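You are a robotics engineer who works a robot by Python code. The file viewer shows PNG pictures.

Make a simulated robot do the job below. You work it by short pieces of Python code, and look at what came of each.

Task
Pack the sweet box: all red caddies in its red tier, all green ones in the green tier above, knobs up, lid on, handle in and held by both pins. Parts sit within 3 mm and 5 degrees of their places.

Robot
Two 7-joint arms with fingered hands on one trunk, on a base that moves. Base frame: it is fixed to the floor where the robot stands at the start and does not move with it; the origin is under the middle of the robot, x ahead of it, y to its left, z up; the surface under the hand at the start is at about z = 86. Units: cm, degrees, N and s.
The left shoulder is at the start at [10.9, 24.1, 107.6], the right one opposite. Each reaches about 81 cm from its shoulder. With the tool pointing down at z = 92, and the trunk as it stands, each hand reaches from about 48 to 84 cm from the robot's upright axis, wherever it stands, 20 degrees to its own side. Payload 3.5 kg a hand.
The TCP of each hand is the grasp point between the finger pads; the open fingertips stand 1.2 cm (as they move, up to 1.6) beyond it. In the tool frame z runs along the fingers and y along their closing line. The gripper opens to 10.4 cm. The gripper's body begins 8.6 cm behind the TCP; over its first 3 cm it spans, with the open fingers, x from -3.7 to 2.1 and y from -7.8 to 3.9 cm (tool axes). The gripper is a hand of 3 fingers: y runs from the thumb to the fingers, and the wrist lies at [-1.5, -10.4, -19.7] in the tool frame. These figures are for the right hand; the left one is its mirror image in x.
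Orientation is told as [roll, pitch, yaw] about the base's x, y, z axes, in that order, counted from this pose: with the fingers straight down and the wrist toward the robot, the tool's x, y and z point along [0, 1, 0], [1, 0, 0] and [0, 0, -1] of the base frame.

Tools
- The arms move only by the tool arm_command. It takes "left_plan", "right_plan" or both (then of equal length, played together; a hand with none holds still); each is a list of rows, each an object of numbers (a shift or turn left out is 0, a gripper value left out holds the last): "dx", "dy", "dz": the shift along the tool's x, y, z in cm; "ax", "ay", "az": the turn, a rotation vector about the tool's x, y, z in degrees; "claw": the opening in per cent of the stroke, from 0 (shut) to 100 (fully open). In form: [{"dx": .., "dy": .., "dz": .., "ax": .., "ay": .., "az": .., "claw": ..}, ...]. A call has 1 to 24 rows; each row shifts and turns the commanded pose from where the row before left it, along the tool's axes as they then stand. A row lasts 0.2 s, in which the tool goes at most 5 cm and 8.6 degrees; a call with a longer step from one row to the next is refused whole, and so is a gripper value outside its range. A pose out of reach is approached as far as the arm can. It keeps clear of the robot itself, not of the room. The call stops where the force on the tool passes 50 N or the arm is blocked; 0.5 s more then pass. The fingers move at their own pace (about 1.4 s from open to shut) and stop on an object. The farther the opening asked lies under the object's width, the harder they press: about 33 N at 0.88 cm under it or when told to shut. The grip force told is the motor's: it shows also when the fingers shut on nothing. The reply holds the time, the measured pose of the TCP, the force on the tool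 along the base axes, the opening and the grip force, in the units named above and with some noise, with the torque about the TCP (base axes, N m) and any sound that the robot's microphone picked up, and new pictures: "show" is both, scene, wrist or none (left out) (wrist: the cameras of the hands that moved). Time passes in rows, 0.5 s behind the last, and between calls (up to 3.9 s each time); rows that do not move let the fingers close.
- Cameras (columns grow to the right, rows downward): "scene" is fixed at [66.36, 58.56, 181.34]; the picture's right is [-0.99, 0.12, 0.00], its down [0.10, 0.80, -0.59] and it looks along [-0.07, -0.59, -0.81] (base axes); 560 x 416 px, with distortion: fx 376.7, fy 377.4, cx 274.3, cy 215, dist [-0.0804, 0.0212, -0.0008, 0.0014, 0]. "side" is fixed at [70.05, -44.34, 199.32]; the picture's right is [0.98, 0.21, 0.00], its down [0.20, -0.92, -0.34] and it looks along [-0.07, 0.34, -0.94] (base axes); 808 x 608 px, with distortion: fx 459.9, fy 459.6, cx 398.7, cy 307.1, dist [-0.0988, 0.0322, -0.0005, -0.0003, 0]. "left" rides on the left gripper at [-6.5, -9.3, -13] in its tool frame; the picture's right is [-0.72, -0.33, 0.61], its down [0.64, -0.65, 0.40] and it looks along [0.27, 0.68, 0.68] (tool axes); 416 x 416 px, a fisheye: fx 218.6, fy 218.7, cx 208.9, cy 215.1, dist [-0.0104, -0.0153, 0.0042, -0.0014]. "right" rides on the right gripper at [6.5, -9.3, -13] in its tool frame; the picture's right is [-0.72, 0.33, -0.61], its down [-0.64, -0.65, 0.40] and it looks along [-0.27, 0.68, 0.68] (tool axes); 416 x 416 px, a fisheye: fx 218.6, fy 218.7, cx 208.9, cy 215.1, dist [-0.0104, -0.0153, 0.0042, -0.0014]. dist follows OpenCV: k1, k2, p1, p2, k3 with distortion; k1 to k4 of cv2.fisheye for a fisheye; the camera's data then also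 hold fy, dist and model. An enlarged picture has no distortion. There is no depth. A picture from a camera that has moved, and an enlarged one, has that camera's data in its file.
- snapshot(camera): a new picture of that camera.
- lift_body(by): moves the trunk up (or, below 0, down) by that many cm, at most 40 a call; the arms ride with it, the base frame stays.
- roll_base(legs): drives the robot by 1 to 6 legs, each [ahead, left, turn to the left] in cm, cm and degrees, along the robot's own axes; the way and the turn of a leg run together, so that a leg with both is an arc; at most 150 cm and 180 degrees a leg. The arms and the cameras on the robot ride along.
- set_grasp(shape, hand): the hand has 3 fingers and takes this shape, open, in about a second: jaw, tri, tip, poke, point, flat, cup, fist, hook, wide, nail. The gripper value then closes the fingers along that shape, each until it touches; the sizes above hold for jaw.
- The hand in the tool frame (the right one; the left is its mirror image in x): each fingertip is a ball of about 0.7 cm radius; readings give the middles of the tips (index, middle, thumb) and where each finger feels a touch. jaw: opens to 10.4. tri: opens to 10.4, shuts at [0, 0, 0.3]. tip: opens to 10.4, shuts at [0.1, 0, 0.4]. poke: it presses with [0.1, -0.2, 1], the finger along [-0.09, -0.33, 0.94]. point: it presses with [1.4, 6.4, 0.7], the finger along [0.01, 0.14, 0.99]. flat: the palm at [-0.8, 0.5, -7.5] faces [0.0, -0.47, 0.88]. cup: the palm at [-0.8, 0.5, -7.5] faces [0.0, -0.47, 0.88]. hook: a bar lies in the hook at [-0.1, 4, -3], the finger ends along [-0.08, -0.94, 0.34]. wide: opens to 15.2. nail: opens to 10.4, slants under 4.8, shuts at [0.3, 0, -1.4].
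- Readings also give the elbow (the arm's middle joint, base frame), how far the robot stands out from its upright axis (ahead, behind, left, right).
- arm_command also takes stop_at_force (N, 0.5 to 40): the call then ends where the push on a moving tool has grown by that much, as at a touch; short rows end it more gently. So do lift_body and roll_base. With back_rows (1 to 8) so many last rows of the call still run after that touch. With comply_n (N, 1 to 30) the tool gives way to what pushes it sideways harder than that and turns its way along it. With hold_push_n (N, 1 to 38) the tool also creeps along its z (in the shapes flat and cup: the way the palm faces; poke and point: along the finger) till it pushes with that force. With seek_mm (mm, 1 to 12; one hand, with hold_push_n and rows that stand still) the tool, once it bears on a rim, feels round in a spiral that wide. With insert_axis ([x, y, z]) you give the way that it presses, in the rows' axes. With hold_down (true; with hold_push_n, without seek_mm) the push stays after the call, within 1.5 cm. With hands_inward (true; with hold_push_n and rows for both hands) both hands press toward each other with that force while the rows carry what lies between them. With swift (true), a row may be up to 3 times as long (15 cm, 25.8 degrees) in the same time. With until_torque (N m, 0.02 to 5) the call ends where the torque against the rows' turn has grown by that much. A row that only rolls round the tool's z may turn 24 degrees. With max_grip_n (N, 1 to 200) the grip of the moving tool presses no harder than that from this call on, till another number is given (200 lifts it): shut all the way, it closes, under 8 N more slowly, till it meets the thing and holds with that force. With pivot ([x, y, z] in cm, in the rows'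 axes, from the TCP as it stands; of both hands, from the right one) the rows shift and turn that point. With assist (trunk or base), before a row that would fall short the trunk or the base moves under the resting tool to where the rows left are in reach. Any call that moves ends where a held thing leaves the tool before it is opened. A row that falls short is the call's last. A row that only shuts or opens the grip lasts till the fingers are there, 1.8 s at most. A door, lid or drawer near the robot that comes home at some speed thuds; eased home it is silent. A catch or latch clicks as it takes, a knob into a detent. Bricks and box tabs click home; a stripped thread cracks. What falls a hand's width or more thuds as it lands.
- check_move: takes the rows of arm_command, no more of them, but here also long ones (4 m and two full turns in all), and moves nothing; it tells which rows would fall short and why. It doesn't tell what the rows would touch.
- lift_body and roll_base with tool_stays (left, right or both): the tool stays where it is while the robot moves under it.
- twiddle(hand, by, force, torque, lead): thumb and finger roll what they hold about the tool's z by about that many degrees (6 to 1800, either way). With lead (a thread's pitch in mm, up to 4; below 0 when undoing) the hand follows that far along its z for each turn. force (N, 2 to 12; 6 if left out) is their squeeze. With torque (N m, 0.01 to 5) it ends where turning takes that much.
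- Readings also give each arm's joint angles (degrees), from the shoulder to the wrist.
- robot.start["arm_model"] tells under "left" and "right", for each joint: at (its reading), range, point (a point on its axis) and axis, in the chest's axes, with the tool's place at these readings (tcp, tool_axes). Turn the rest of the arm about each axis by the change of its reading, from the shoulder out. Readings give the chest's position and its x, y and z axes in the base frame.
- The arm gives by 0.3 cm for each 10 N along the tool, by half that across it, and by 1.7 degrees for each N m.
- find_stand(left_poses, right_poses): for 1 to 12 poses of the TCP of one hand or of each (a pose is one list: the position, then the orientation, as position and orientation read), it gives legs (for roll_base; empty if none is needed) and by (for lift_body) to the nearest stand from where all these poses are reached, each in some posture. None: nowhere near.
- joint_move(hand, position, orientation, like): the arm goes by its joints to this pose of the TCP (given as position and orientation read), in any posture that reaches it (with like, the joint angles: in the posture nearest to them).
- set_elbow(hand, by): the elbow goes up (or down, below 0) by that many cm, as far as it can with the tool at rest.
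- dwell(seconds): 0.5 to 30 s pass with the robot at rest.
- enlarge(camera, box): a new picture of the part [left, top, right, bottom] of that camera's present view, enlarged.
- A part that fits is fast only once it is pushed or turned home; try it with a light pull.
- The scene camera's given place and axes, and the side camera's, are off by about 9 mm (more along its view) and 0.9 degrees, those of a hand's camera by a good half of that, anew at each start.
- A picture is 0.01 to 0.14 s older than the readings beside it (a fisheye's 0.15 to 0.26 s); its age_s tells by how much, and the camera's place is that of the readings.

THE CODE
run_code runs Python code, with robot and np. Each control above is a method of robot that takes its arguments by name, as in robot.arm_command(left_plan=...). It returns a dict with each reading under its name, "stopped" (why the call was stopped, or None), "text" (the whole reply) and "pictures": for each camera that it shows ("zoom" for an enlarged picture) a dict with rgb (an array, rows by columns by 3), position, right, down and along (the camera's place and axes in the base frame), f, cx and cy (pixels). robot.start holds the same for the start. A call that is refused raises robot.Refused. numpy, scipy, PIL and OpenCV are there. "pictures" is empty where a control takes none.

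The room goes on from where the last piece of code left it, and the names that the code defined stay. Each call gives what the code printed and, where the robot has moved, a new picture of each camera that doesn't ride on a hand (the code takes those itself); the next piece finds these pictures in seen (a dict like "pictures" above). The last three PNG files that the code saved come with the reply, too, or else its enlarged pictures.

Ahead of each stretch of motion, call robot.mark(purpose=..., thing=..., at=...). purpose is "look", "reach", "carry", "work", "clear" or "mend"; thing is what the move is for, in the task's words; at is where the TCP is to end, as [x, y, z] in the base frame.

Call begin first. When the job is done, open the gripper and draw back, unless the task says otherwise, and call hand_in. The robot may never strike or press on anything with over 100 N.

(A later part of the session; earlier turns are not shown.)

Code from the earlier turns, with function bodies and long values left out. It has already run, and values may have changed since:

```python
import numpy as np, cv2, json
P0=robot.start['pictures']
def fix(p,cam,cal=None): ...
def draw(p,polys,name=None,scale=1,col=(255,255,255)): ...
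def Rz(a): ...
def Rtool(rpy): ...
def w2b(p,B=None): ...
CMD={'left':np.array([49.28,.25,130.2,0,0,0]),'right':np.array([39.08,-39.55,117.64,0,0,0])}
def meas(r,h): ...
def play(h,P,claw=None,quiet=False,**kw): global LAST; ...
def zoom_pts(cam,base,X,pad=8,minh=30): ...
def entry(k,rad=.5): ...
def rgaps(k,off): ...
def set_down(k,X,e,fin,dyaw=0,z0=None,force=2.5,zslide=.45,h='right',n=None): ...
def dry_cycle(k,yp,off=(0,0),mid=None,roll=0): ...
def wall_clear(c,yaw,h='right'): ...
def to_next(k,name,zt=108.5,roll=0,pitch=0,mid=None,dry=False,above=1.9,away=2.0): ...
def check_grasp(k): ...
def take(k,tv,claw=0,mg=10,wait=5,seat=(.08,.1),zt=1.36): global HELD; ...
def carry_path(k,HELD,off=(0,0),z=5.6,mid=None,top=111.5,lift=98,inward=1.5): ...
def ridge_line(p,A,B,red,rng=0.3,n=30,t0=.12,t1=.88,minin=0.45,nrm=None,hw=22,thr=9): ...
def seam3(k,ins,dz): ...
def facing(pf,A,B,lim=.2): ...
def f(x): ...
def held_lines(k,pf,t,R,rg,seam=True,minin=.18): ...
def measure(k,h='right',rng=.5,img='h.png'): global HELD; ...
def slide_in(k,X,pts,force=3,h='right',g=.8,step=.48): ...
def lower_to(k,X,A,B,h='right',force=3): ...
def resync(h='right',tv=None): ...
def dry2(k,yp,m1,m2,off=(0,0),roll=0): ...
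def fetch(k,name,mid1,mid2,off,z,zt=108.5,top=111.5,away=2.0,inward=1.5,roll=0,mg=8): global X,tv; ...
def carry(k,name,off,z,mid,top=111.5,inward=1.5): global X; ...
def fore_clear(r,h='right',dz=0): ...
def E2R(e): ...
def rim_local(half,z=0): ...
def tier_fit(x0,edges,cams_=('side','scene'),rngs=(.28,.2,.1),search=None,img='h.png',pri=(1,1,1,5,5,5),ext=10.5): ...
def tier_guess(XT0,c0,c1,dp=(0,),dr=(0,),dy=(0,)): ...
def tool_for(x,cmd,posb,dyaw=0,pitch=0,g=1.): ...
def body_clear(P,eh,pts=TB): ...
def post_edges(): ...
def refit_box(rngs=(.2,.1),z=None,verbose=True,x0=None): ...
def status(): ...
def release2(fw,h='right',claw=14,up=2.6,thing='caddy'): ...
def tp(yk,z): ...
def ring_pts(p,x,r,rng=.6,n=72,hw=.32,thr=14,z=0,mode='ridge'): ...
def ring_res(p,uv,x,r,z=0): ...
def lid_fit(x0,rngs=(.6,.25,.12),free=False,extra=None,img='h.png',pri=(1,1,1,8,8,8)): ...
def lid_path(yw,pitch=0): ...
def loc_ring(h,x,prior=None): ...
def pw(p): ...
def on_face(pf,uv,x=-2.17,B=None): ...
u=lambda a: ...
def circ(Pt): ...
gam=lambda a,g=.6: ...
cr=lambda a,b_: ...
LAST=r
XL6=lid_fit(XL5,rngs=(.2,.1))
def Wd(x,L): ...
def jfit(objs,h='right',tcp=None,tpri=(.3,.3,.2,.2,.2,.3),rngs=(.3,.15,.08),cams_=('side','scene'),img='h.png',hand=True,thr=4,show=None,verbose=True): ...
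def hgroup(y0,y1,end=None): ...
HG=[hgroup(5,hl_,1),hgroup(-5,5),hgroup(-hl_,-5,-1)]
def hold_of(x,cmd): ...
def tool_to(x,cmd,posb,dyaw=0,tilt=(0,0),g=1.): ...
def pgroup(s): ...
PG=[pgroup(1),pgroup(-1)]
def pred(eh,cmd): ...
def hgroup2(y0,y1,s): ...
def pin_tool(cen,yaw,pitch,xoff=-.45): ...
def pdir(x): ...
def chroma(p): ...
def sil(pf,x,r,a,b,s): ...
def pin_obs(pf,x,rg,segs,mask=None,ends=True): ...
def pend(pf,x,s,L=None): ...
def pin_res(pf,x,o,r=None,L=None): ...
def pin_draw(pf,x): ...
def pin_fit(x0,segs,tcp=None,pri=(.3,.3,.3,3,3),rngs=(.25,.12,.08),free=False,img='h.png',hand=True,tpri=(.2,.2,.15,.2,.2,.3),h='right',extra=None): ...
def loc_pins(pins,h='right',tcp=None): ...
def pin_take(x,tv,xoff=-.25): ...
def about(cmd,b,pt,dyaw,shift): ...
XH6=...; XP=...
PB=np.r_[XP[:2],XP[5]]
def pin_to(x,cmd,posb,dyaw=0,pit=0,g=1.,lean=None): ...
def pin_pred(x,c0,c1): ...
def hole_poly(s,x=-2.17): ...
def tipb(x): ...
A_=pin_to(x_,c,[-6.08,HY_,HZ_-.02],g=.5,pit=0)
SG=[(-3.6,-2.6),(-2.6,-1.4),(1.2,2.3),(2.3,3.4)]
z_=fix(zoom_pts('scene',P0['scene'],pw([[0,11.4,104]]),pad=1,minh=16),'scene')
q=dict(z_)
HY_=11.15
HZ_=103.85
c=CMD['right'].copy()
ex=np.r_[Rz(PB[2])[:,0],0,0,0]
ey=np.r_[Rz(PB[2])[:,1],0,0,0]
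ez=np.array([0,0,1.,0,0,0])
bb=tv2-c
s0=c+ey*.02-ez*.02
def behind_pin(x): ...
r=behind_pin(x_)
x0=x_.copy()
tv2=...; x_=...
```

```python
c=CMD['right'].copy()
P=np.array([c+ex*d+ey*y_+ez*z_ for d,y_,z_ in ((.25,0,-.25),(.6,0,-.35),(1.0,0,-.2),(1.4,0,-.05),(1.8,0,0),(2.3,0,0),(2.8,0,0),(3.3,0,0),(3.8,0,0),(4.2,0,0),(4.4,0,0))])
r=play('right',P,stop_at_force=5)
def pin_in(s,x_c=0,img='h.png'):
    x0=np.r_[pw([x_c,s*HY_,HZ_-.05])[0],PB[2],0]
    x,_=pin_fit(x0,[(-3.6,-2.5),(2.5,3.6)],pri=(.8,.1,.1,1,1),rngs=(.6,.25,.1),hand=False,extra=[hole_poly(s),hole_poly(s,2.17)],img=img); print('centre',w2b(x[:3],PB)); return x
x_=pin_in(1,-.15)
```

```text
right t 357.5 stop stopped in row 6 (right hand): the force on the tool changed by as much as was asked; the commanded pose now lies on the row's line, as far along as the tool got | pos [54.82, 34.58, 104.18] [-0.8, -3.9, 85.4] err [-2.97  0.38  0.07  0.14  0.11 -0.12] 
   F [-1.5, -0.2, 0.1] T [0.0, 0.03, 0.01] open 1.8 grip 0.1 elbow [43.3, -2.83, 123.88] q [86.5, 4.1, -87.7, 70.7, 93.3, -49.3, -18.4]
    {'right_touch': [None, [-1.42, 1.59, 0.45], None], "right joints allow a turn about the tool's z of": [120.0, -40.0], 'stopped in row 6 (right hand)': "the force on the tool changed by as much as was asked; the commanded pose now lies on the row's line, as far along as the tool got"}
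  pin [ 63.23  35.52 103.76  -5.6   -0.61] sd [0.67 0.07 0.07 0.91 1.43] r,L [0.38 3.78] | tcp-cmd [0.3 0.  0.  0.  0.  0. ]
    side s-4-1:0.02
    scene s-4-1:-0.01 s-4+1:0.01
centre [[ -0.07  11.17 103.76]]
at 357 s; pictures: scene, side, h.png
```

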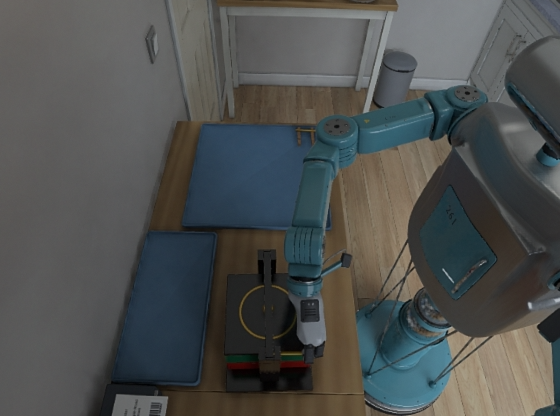

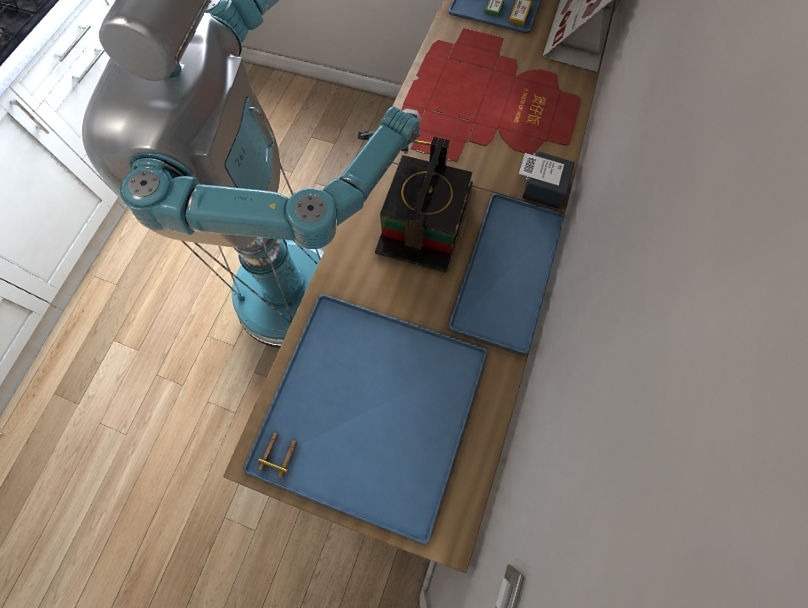

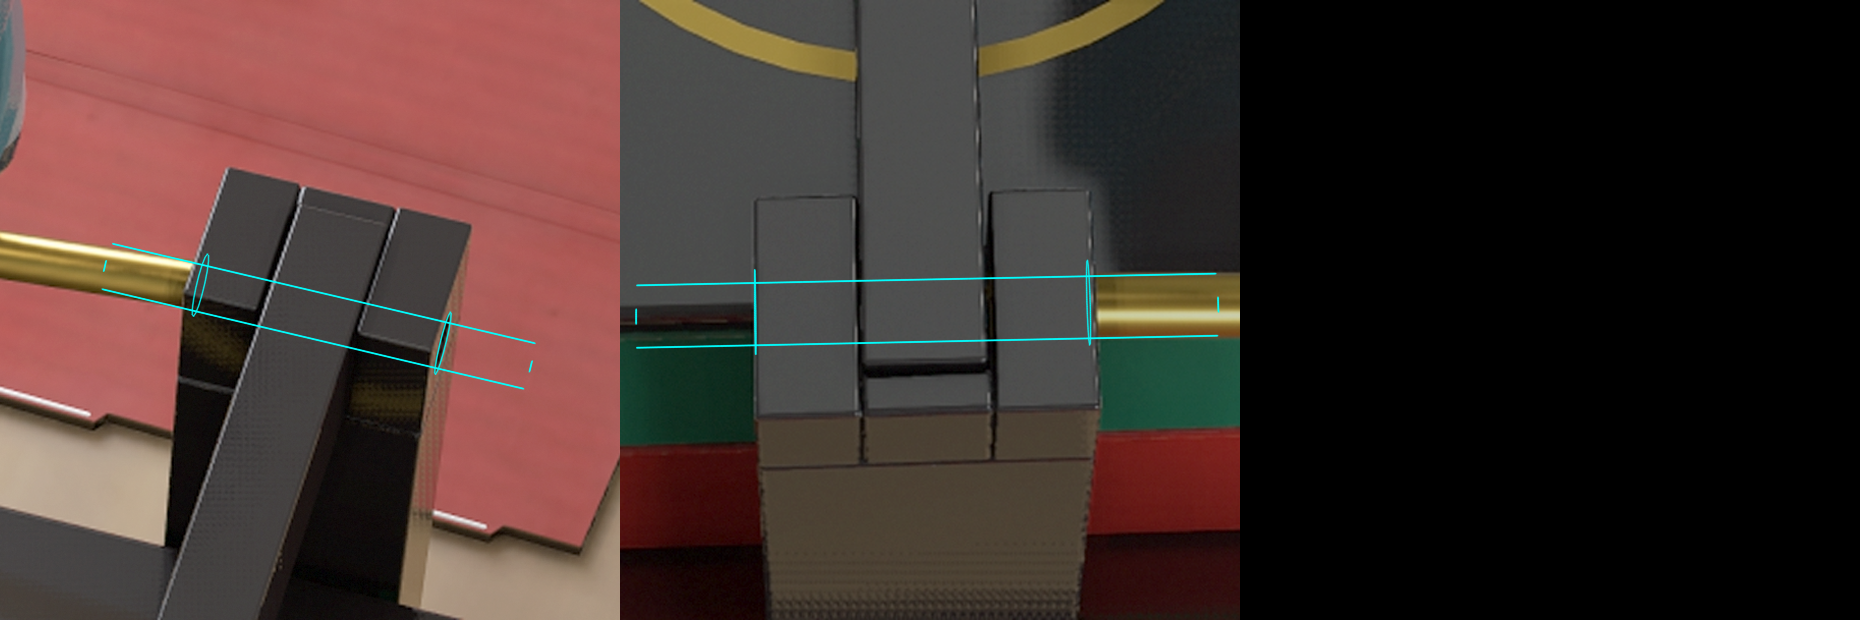

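```python
x0=np.r_[pw([-3.0,HY_+.05,103.7])[0],PB[2],-3]
x_,tv2=pin_fit(x0,[(-3.6,-2.6),(-2.6,-1.6),(-1.6,-.6),(-.6,.5)],tcp=CMD['right']+[-.1,-.1,0,0,0,0],pri=(.5,.3,.3,3,4),rngs=(.45,.25,.1),tpri=(.2,.2,.2,.1,.1,.1),extra=[hole_poly(1)],img='a.png')
print('tip',tipb(x_),'rear',w2b(x_[:3]-3.8*pdir(x_),PB),x_[3]-PB[2],x_[4])
_,XH7,XP2=jfit([(HG,XH6*[1,1,1,1,0,1],(.3,.3,.3,2,.3,2)),(PG,XP,(.3,.3,.05,.05,.05,.5))],rngs=(.2,.1,.06),hand=False,verbose=False,img='b.png',show=lambda v:v[0]==1); print(XP2-XP,w2b(XH7[:3],PB),XH7[3:])
```

```text
pin [ 60.49  35.72 103.55  -5.77  -4.12] sd [0.06 0.01 0.02 0.29 0.64] r,L [0.38 3.78] | tcp-cmd [-0.33 -0.1  -0.09  0.    0.    0.  ]
    side s-4-1:-0.06 s-4+1:0.03 s-3-1:-0.10 s-3+1:0.05 s-2+1:0.02 s-1+1:-0.02 e0-1:0.04
    scene s-4-1:-0.01 s-4+1:0.01 s-3-1:-0.01 s-3+1:0.01 s-2-1:-0.01 s-2+1:0.00 s-1-1:-0.01 s-1+1:0.01 e0-1:-0.02
    right s-4+1:-0.00 e0-1:-0.00
tip [  0.98  11.09 103.82] rear [[ -6.6   11.15 103.27]] -0.42348577358796646 -4.12195806636604
[ 0.01 -0.   -0.01  0.01 -0.    0.11] [[ -0.05   0.   105.08]] [ 0.71  0.03 -5.41]
at 357 s; pictures: a.png, b.png
```

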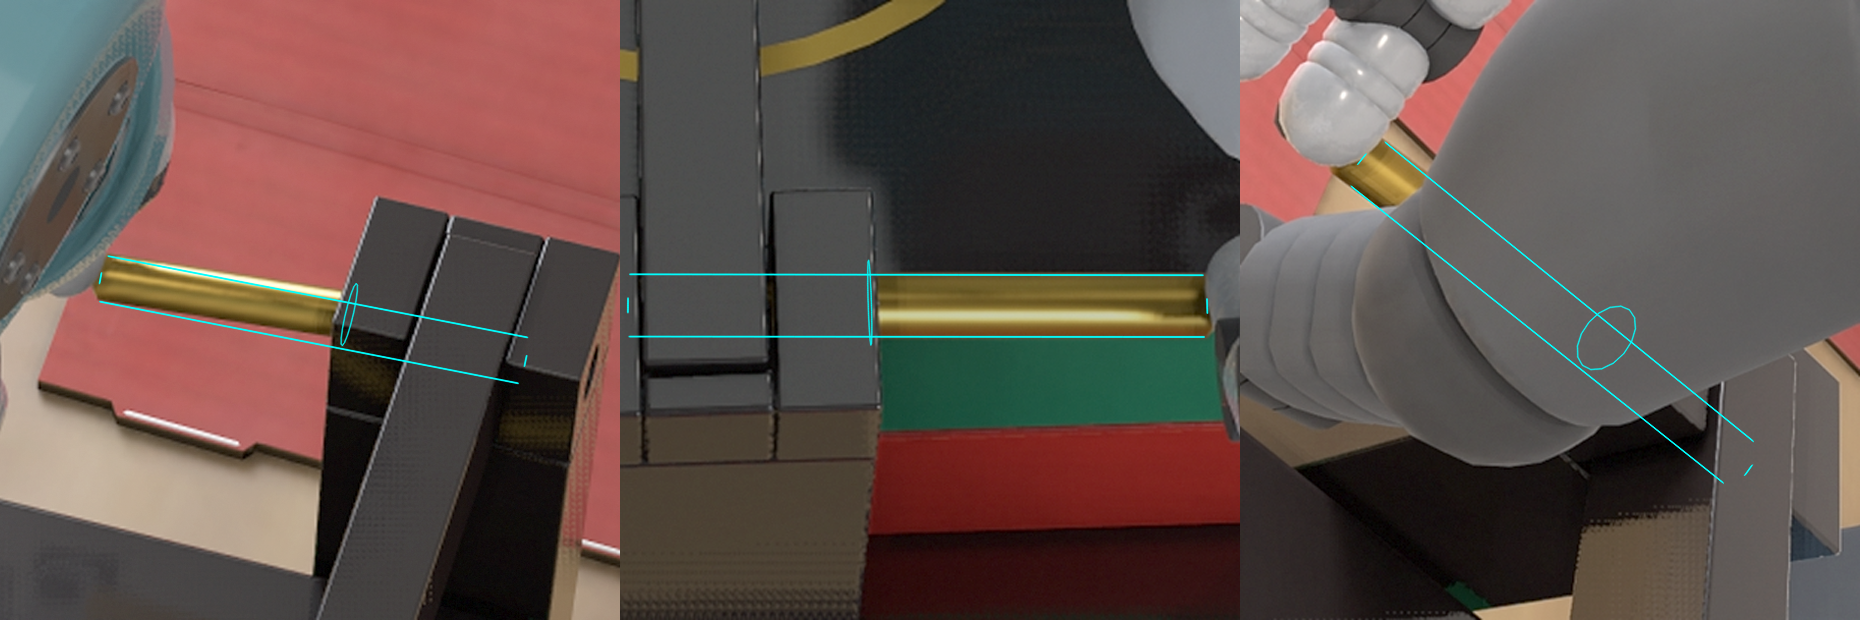

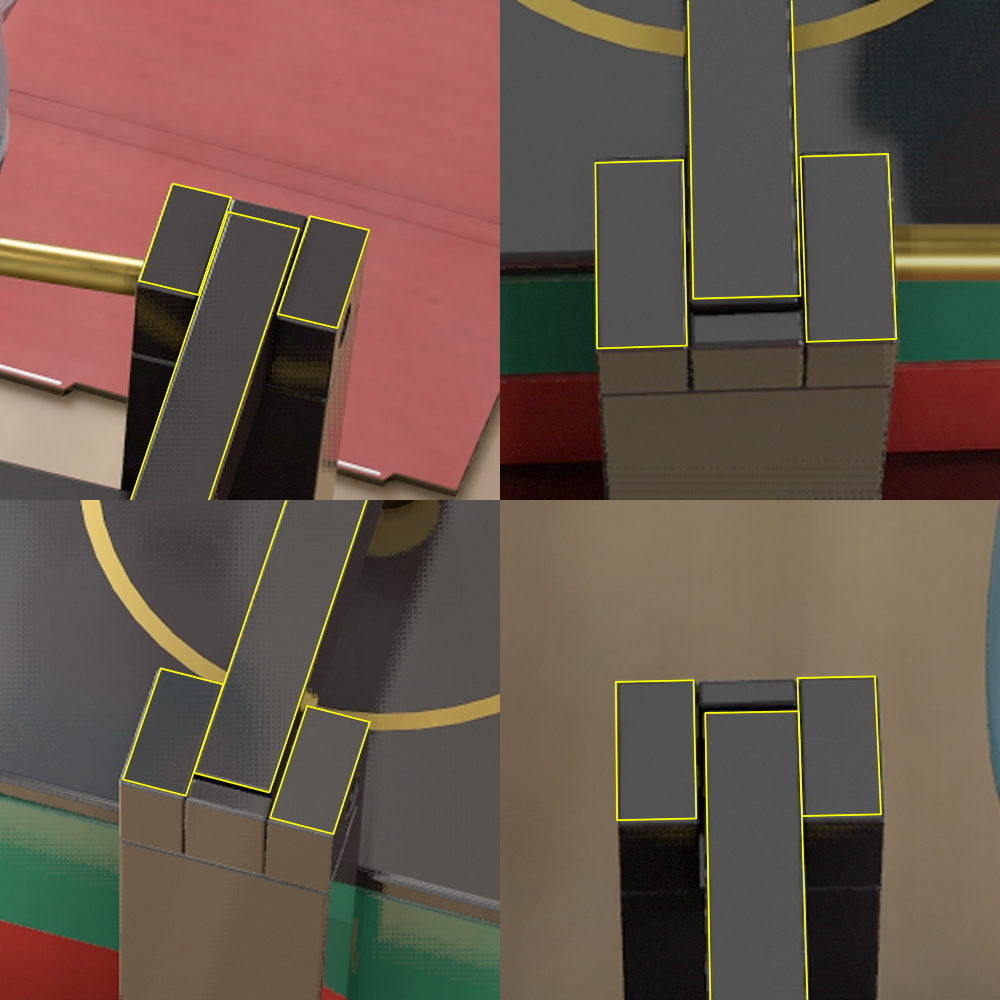

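```python
c=CMD['right'].copy()
P=np.array([c+ex*d+ez*z_ for d,z_ in ((.05,.02),(.07,.14),(.09,.26),(.11,.38),(.14,.48),(.22,.54),(.4,.54),(.7,.45),(1.1,.35),(1.6,.28),(2.1,.25),(2.45,.25),(2.6,.25))])
r=play('right',P,stop_at_force=5)
adv=(meas(r,'right')-c)@ex; print('advance',adv)
x0=np.r_[pw([-2.85+adv,HY_,103.75])[0],PB[2],-1 if adv>1 else -3]
x_,_=pin_fit(x0,[(-3.6,-2.6),(2.6,3.6)] if adv>2 else [(-3.6,-2.6),(-2.6,-1.6),(-1.6,-.6),(-.6,.5)],pri=(.5,.2,.2,2,3),rngs=(.35,.2,.1),hand=False,extra=[hole_poly(1),hole_poly(1,2.17)],img='a.png')
print('centre',w2b(x_[:3],PB),'rear',w2b(x_[:3]-3.8*pdir(x_),PB),x_[3]-PB[2],x_[4])
```

```text
right t 359.8 stop stopped in row 9 (right hand): the force on the tool changed by as much as was asked; the commanded pose now lies on the row's line, as far along as the tool got | pos [54.9, 34.52, 104.69] [-0.5, -4.0, 85.7] err [-2.51  0.18  0.26  0.3  -0.1   0.3 ] 
   F [-0.6, 0.2, 0.8] T [0.0, 0.0, 0.0] open 1.8 grip 0.1 elbow [43.5, -2.79, 124.13] q [86.8, 3.9, -86.8, 69.9, 94.1, -50.5, -19.3]
    {"right joints allow a turn about the tool's z of": [120.0, -40.0], 'stopped in row 9 (right hand)': "the force on the tool changed by as much as was asked; the commanded pose now lies on the row's line, as far along as the tool got"}
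advance 0.08523873801636887
  pin [ 60.5   35.77 103.77  -4.97  -3.87] sd [0.05 0.01 0.02 0.31 0.49] r,L [0.38 3.78] | tcp-cmd [0.3 0.  0.  0.  0.  0. ]
    side s-4-1:-0.00 s-4+1:0.06 s-3-1:-0.00 s-2-1:0.00 s-2+1:-0.01 s-1-1:0.00 s-1+1:0.00 e0-1:0.01
    scene s-4-1:-0.01 s-4+1:0.01 s-3-1:-0.01 s-3+1:0.01 s-2-1:-0.01 s-2+1:0.01 s-1-1:-0.01 s-1+1:0.01 e0-1:-0.14
centre [[ -2.81  11.17 103.77]] rear [[ -6.6   11.15 103.52]] 0.36854313181443654 -3.8709328139239676
at 360 s; pictures: scene, side, a.png
```

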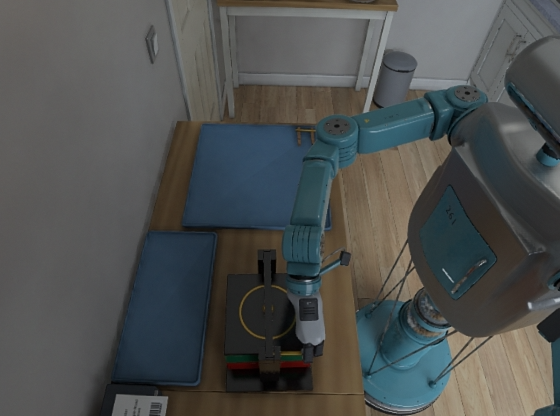

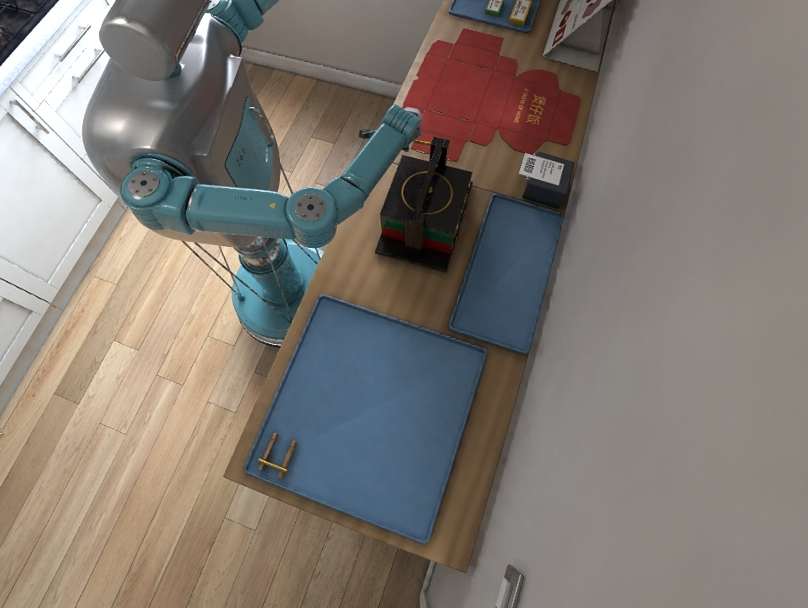

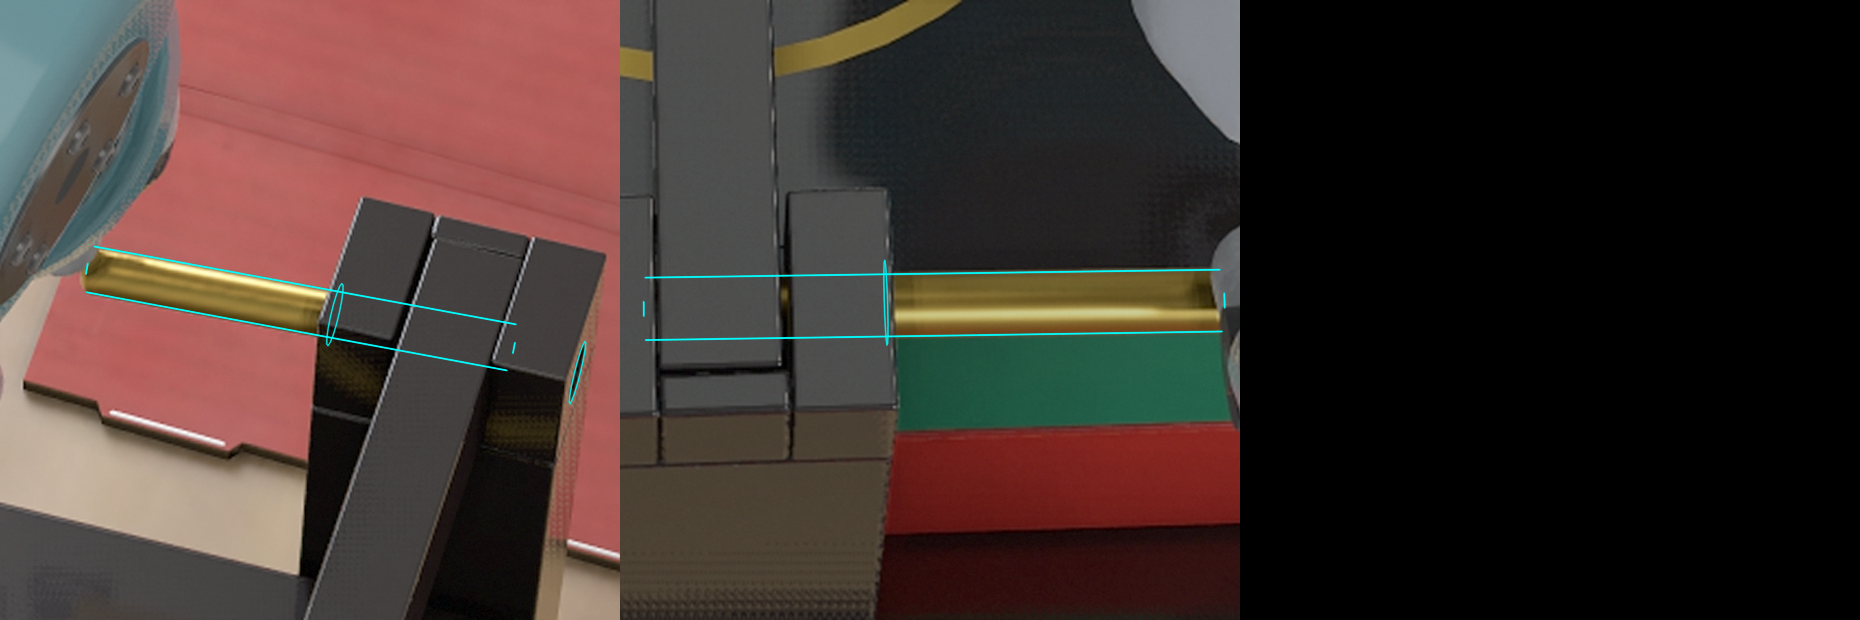

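```python
tv=loc_ring('right',XL6,prior=meas(LAST,'right')+[0,-.1,0,0,0,0])
print('middle tip',w2b(tv[:3]+Rtool(tv[3:])@[-.88,1.67,.38],PB))
xd=x_.copy(); xd[4]=-4.3
c=CMD['right'].copy(); R=Rtool(tv[3:]); pt=xd[:3]+pdir(xd)*(-5.45+2.81)
g=c.copy(); g[:3]+=pt-R@[0,0,.36]-tv[:3]; d=g-c; print(w2b(pt,PB),d@ex,d@ey,d@ez)
lat=d-ex*(d@ex)
P=np.array([c-ex*.3,c-ex*.45+lat*.45,c-ex*.4+lat*.9,c+lat+ex*.15,c+lat+ex*(d@ex)*.45,c+lat+ex*(d@ex)*.85,g])
robot.mark(purpose='mend',thing='first pin',at=[float(v) for v in g[:3]])
r=play('right',P,stop_at_force=4)
tv=loc_ring('right',XL6,prior=tv+d)
x_,tv2=pin_fit(xd,[(-3.6,-2.6),(-.9,-.2),(-.2,.5)],tcp=tv,pri=(.1,.1,.1,1,1),rngs=(.25,.12),tpri=(.03,.03,.03,.05,.05,.05),extra=[hole_poly(1)],img='a.png')
R=Rtool(tv2[3:]); a_=R.T@(x_[:3]-tv2[:3]); d_=R.T@pdir(x_); print('pin axis at tool x=0',a_-d_*a_[0]/d_[0],'rear end at tool x',(a_-3.8*d_)[0])
```

```text
tcp [ 55.15  34.46 104.6   -0.5   -4.49  85.71] minus cmd [ 0.25 -0.06 -0.09  0.   -0.49  0.01] n [21, 35, 12] 72 med 0.13
middle tip [[ -7.16  11.08 104.36]]
[[ -5.44  11.16 103.58]] 2.5714842820044175 1.759300260467972 -0.6617606517227586
right t 362.2 stop None | pos [57.68, 35.98, 103.98] [-0.4, -4.0, 85.7] err [ 0.06 -0.05 -0.05  0.1   0.    0.  ] 
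   F [0.9, -0.1, 0.6] T [0.0, 0.03, 0.01] open 1.81 grip 0.1 elbow [42.69, 0.69, 123.46] q [85.1, -2.6, -83.8, 55.6, 96.9, -53.0, -29.2]
    {"right joints allow a turn about the tool's z of": [100.0, -20.0]}
  tcp [ 57.59  35.92 104.02  -0.48  -4.49  85.7 ] minus cmd [-0.03 -0.11 -0.01  0.02 -0.49 -0.  ] n [20, 30, 13] 72 med 0.17
  pin [ 60.53  35.77 103.77  -5.26  -3.81] sd [0.05 0.01 0.02 0.76 0.96] r,L [0.38 3.78] | tcp-cmd [-0.04 -0.12 -0.01  0.02 -0.49 -0.  ]
    side s-1-1:-0.02 s-1+1:0.01 s-0-1:-0.01 s-0+1:0.02
    scene s-1-1:-0.01 s-1+1:0.01 s-0-1:-0.01 s-0+1:0.01
    right s-4-1:-0.01 s-4+1:0.01 e0-1:-0.00
pin axis at tool x=0 [0.   0.09 0.45] rear end at tool x 0.8494302735211692
at 362 s; pictures: scene, side, a.png
```

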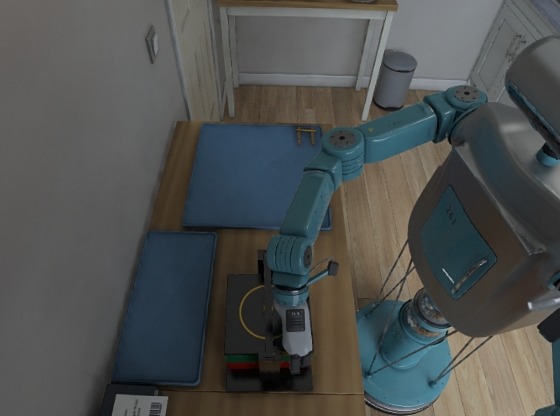

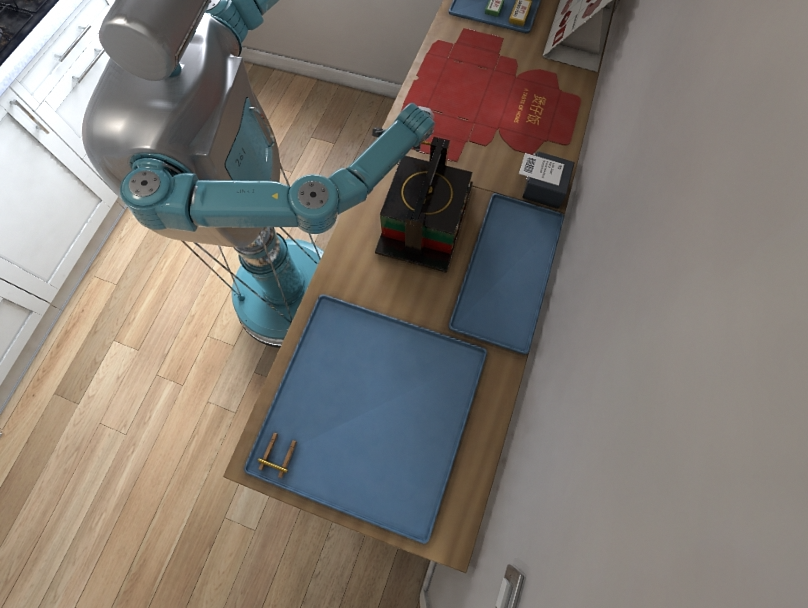

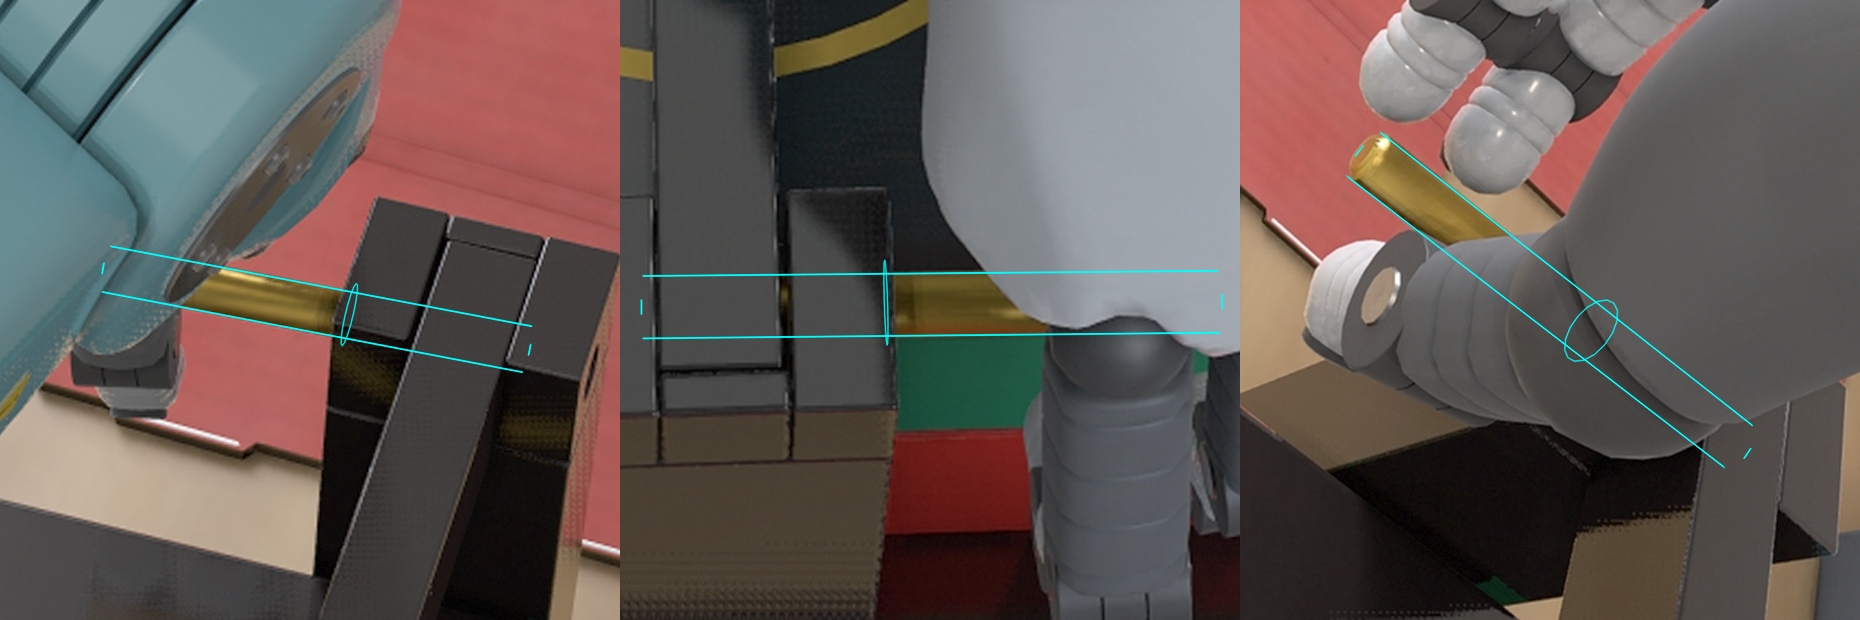

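```python
c=CMD['right'].copy(); g=c+ex*.32+ey*.06-ez*.03
r=play('right',np.array([g,g,g,g,g,g]),claw=[None,0,0,0,0,0],max_grip_n=5); print(r['right_fingertips'])
tv=loc_ring('right',XL6,prior=tv+(g-c))
x_,tv2=pin_fit(x_,[(-3.6,-2.6),(-.7,-.1),(-.1,.5)],tcp=tv,pri=(.1,.1,.15,2,2),rngs=(.25,.12),tpri=(.03,.03,.03,.05,.05,.05),extra=[hole_poly(1)],img='a.png')
print('tip',tipb(x_),'rear',w2b(x_[:3]-3.8*pdir(x_),PB),x_[3]-PB[2],x_[4],'tcp',w2b(tv2[:3],PB))
```

```text
right t 363.9 stop None | pos [58.1, 35.98, 104.07] [-0.4, -3.9, 85.6] err [ 0.15 -0.08  0.07  0.1   0.1  -0.1 ] 
   F [0.8, 0.2, 0.0] T [0.01, 0.0, -0.01] open 0.06 grip 5.0 elbow [42.97, 1.01, 123.8] q [85.1, -3.1, -83.4, 54.3, 97.2, -53.3, -30.2]
    {'left_mean force': [0.01, 0.13, -0.13], 'right_mean force': [-0.07, -0.13, 0.23], 'right_touch': [[0.88, 0.31, 0.38], [-0.93, 0.3, 0.31], [0.0, -0.49, 0.31]], "right joints allow a turn about the tool's z of": [100.0, -20.0]}
[[0.89, 0.77, 0.56], [-0.78, 0.78, 0.45], [0.01, -1.05, 0.27]]
  tcp [ 58.22  35.87 104.03  -0.46  -4.48  85.71] minus cmd [ 0.27 -0.19  0.04  0.04 -0.48  0.01] n [19, 30, 13] 72 med 0.15
  pin [ 60.51  35.74 103.76  -4.46  -3.38] sd [0.05 0.01 0.02 1.17 1.39] r,L [0.38 3.78] | tcp-cmd [ 0.27 -0.19  0.04  0.04 -0.48  0.01]
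    side s-1-1:-0.01 s-1+1:0.02 s-0-1:-0.02 s-0+1:0.01
    scene s-1+1:0.01 s-0-1:-0.02 s-0+1:0.00
    right s-4-1:-0.02 s-4+1:0.01 e0-1:0.00
tip [  1.    11.19 103.98] rear [[ -6.58  11.08 103.54]] 0.8793112090375388 -3.3838365742300756 tcp [[ -5.09  11.05 104.04]]
at 364 s; pictures: scene, side, a.png
```

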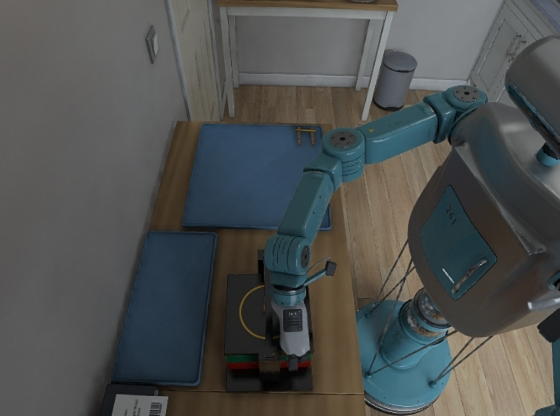

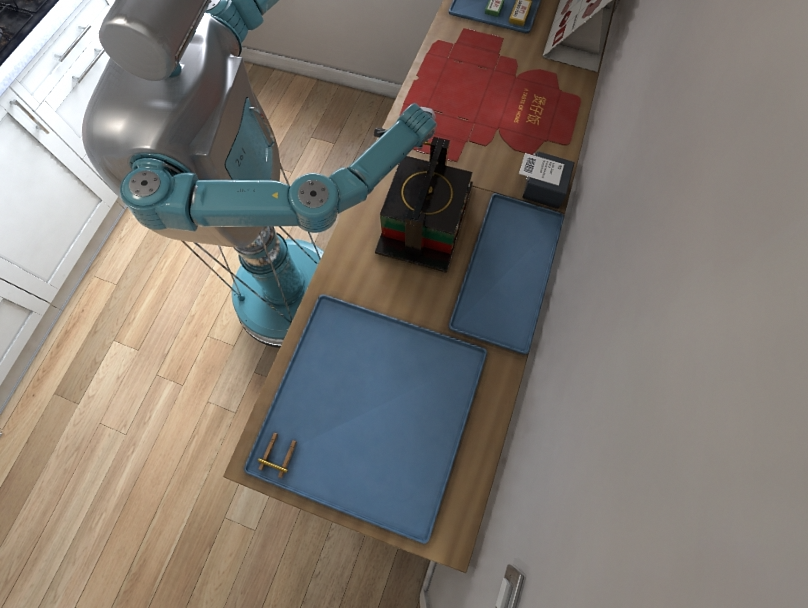

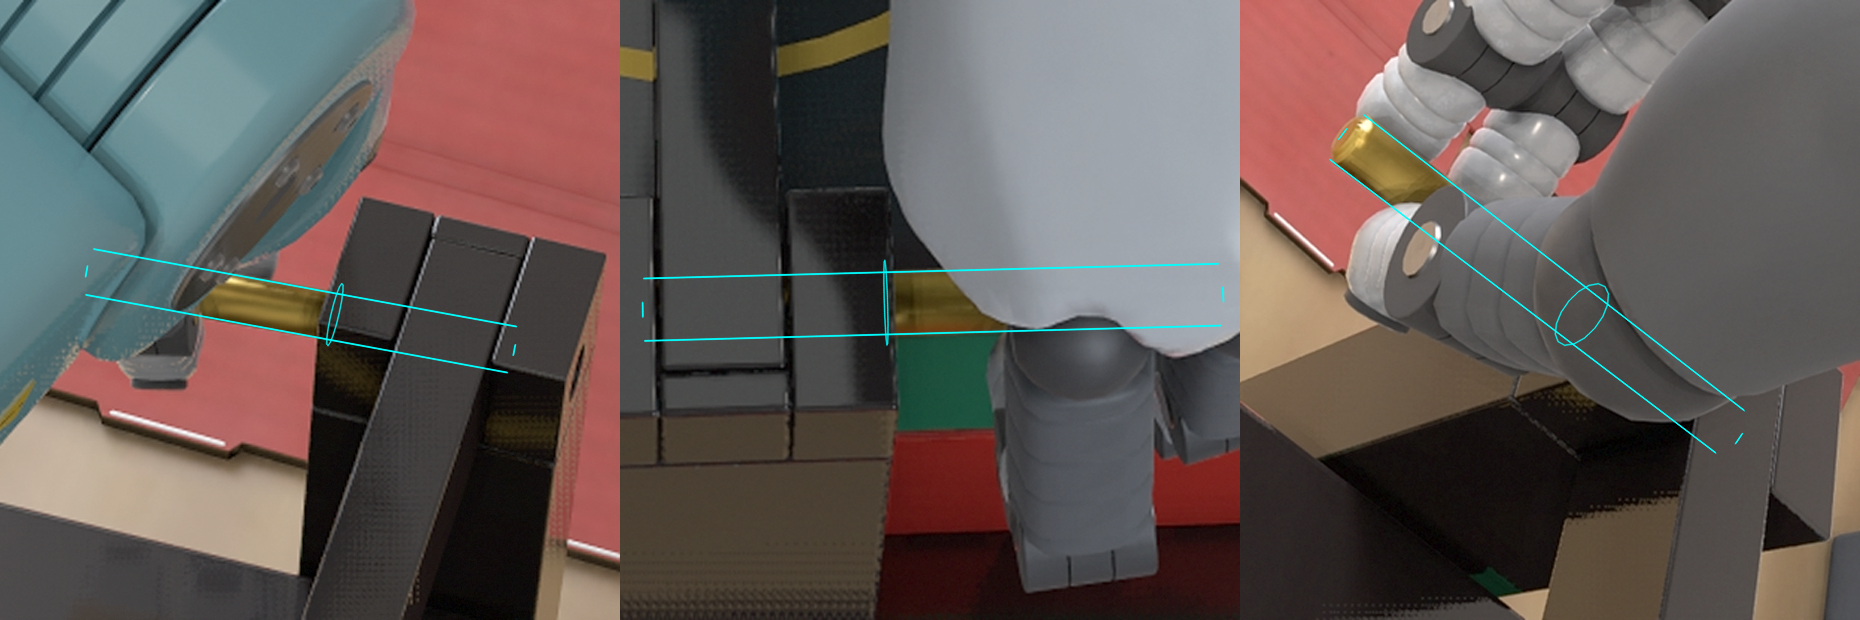

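```python
c=CMD['right'].copy(); xd=x_.copy(); xd[4]=-3.7; xd[3]=PB[2]+.6
A_=pin_to(xd,c,[-2.87,HY_,HZ_-.01],g=1); print(A_-c)
robot.mark(purpose='work',thing='first pin',at=[float(v) for v in (A_+ex*1.1)[:3]])
r=play('right',np.array([(c+A_)/2,A_,A_+ex*.15,A_+ex*.35,A_+ex*.65,A_+ex*.95,A_+ex*1.1]),stop_at_force=3.2); print(r['right_fingertips'])
adv=(meas(r,'right')-A_)@ex-.1; print('advance',adv)
x0=np.r_[pw([-2.87+adv,HY_,HZ_])[0],PB[2],0]
x_,tv2=pin_fit(x0,[(-3.6,-2.6),(-1.3,-.7)],tcp=tv2+meas(r,'right')-c-[.15,-.08,.07,0,0,0],pri=(.5,.1,.1,1,1),rngs=(.35,.2,.1),tpri=(.05,.1,.1,.05,.05,.05),extra=[hole_poly(1),hole_poly(1,2.17)],img='a.png')
print('tip',tipb(x_),'rear',w2b(x_[:3]-3.8*pdir(x_),PB),x_[3]-PB[2],x_[4])
```

```text
[-0.05  0.05  0.25  3.71 -0.04 -0.86]
right t 365.8 stop None | pos [59.02, 35.97, 104.32] [3.1, -4.1, 84.7] err [ 0.03 -0.04  0.08 -0.11 -0.06 -0.14] 
   F [-0.6, -0.4, 0.4] T [0.02, 0.01, -0.02] open 0.07 grip 4.5 elbow [42.31, 2.82, 123.57] q [84.7, -6.8, -80.1, 44.1, 101.1, -57.4, -36.3]
    {'right_touch': [[0.84, 0.25, 0.38], [-0.93, 0.27, 0.38], [0.02, -0.54, 0.38]], "right joints allow a turn about the tool's z of": [100.0, -10.0]}
[[0.89, 0.77, 0.56], [-0.78, 0.78, 0.45], [0.01, -1.06, 0.5]]
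advance 1.0319519426921624
  pin [ 61.42  35.66 103.82  -5.34  -0.14] sd [0.08 0.09 0.1  0.95 1.  ] r,L [0.38 3.78] | tcp-cmd [ 0.15 -0.15  0.07 -0.07 -0.54 -0.13]
    side 
    scene 
    right s-4-1:-0.01 s-4+1:0.01 e0-1:0.00
tip [  1.92  11.14 103.83] rear [[ -5.68  11.14 103.81]] -0.0010593870054433907 -0.14015596144794426
at 366 s; pictures: scene, side, a.png
```

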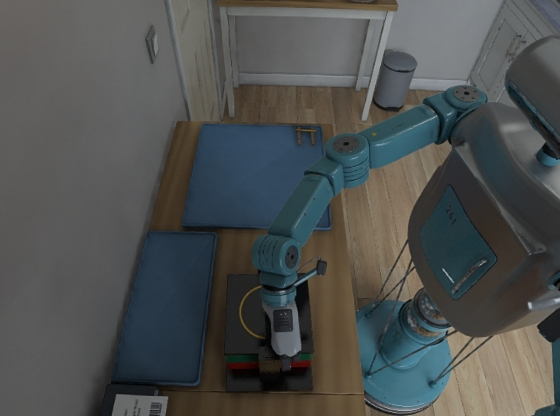

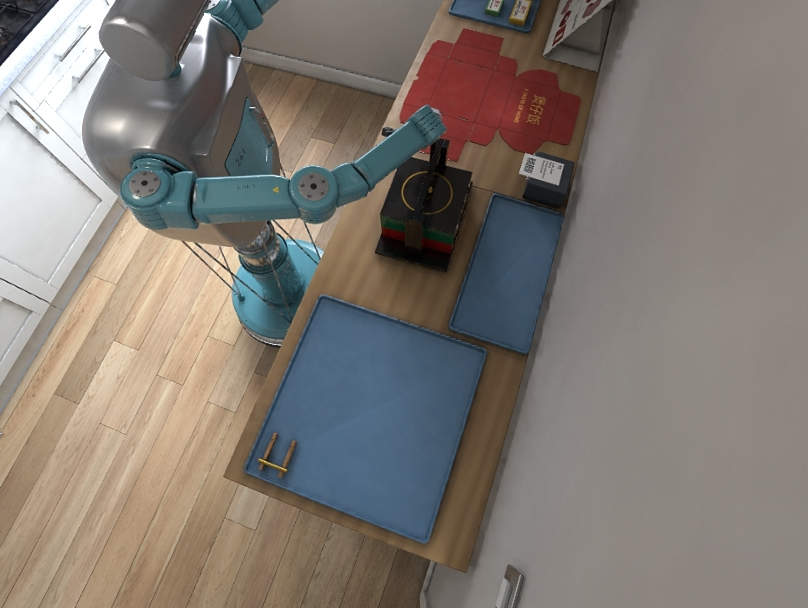

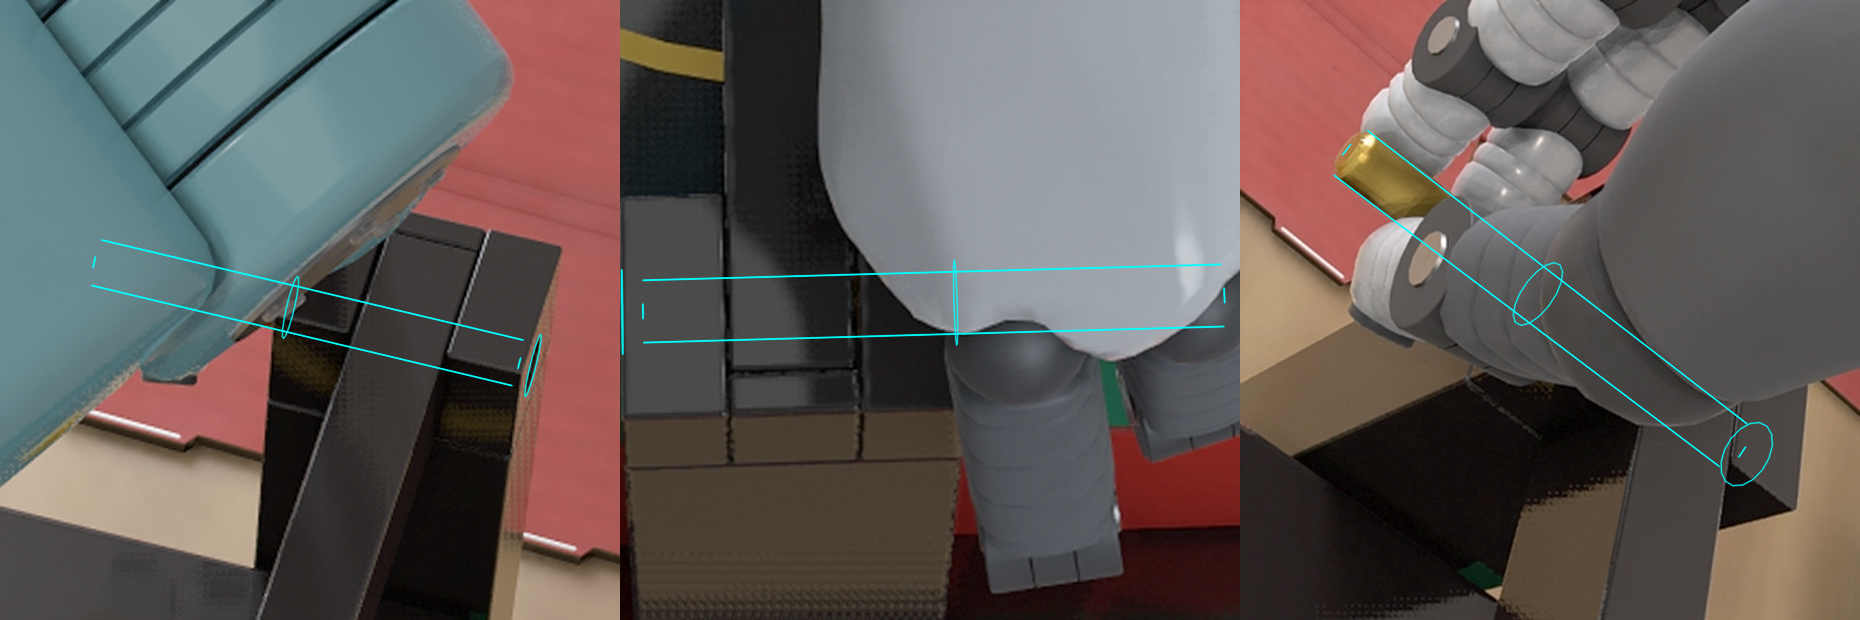

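```python
def behind_pin(bk,dz=-.35,dy=-1.8):
    c=CMD['right'].copy(); ro=np.array([0,0,0,-c[3],0,0])
    P=np.array([c,c-ex*.1,c-ex*bk*.3+ro*.3,c-ex*bk*.7+ro*.7,c-ex*bk*.98+ey*dy*.1+ro,c-ex*(bk+.1)+ey*dy*.55+ez*dz*.5+ro,c-ex*(bk+.05)+ey*dy*.92+ez*dz+ro,c-ex*bk+ey*dy+ez*dz+ro])
    return play('right',P,claw=18)
r=behind_pin(3.25); print(r['right_fingertips'])
tv=loc_ring('right',XL6,prior=meas(LAST,'right')+[.1,-.1,0,0,-.3,0])
x_,_=pin_fit(np.r_[pw([-1.85,HY_,103.8])[0],PB[2],-.5],[(-3.6,-2.6),(-2.6,-1.6),(-1.6,-.6)],pri=(.5,.1,.1,1,1),rngs=(.35,.2,.1),hand=False,extra=[hole_poly(1),hole_poly(1,2.17)],img='a.png')
rear=w2b(x_[:3]-3.8*pdir(x_),PB)[0]; mt=w2b(tv[:3]+Rtool(tv[3:])@[-.88,1.68,.38],PB)[0]; print('rear',rear,'middle tip',mt)
```

```text
right t 368.8 stop None | pos [55.75, 34.44, 103.84] [-0.3, -3.9, 84.6] err [ 0.16 -0.08 -0.05 -0.3   0.14 -0.24] 
   F [-0.4, -0.5, -0.9] T [0.02, 0.01, -0.01] open 1.99 grip 0.0 elbow [43.52, -2.32, 123.41] q [85.2, 3.2, -86.0, 67.5, 93.3, -50.6, -20.4]
    {"right joints allow a turn about the tool's z of": [110.0, -30.0]}
[[0.81, 1.77, 0.47], [-0.78, 1.71, 0.4], [0.06, -1.76, 0.3]]
  tcp [ 55.9   34.43 103.89  -0.32  -4.29  84.61] minus cmd [ 0.31 -0.08 -0.01 -0.32 -0.25 -0.23] n [21, 35, 12] 72 med 0.12
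  pin [ 61.46  35.65 103.8   -4.43  -0.27] sd [0.04 0.02 0.03 0.48 0.78] r,L [0.38 3.78] | tcp-cmd [ 0.46 -0.08 -0.05 -0.3   0.14 -0.24]
    side s-4-1:-0.02 s-4+1:0.02 s-3-1:-0.02 s-3+1:0.01 s-2-1:-0.01 s-2+1:0.01
    scene s-4-1:-0.01 s-4+1:0.01 s-3-1:-0.01 s-3+1:0.01 s-2-1:-0.01 s-2+1:0.01 e0-1:-0.00
rear [ -5.64  11.08 103.79] middle tip [ -6.38  11.11 103.64]
at 369 s; pictures: scene, side, a.png
```

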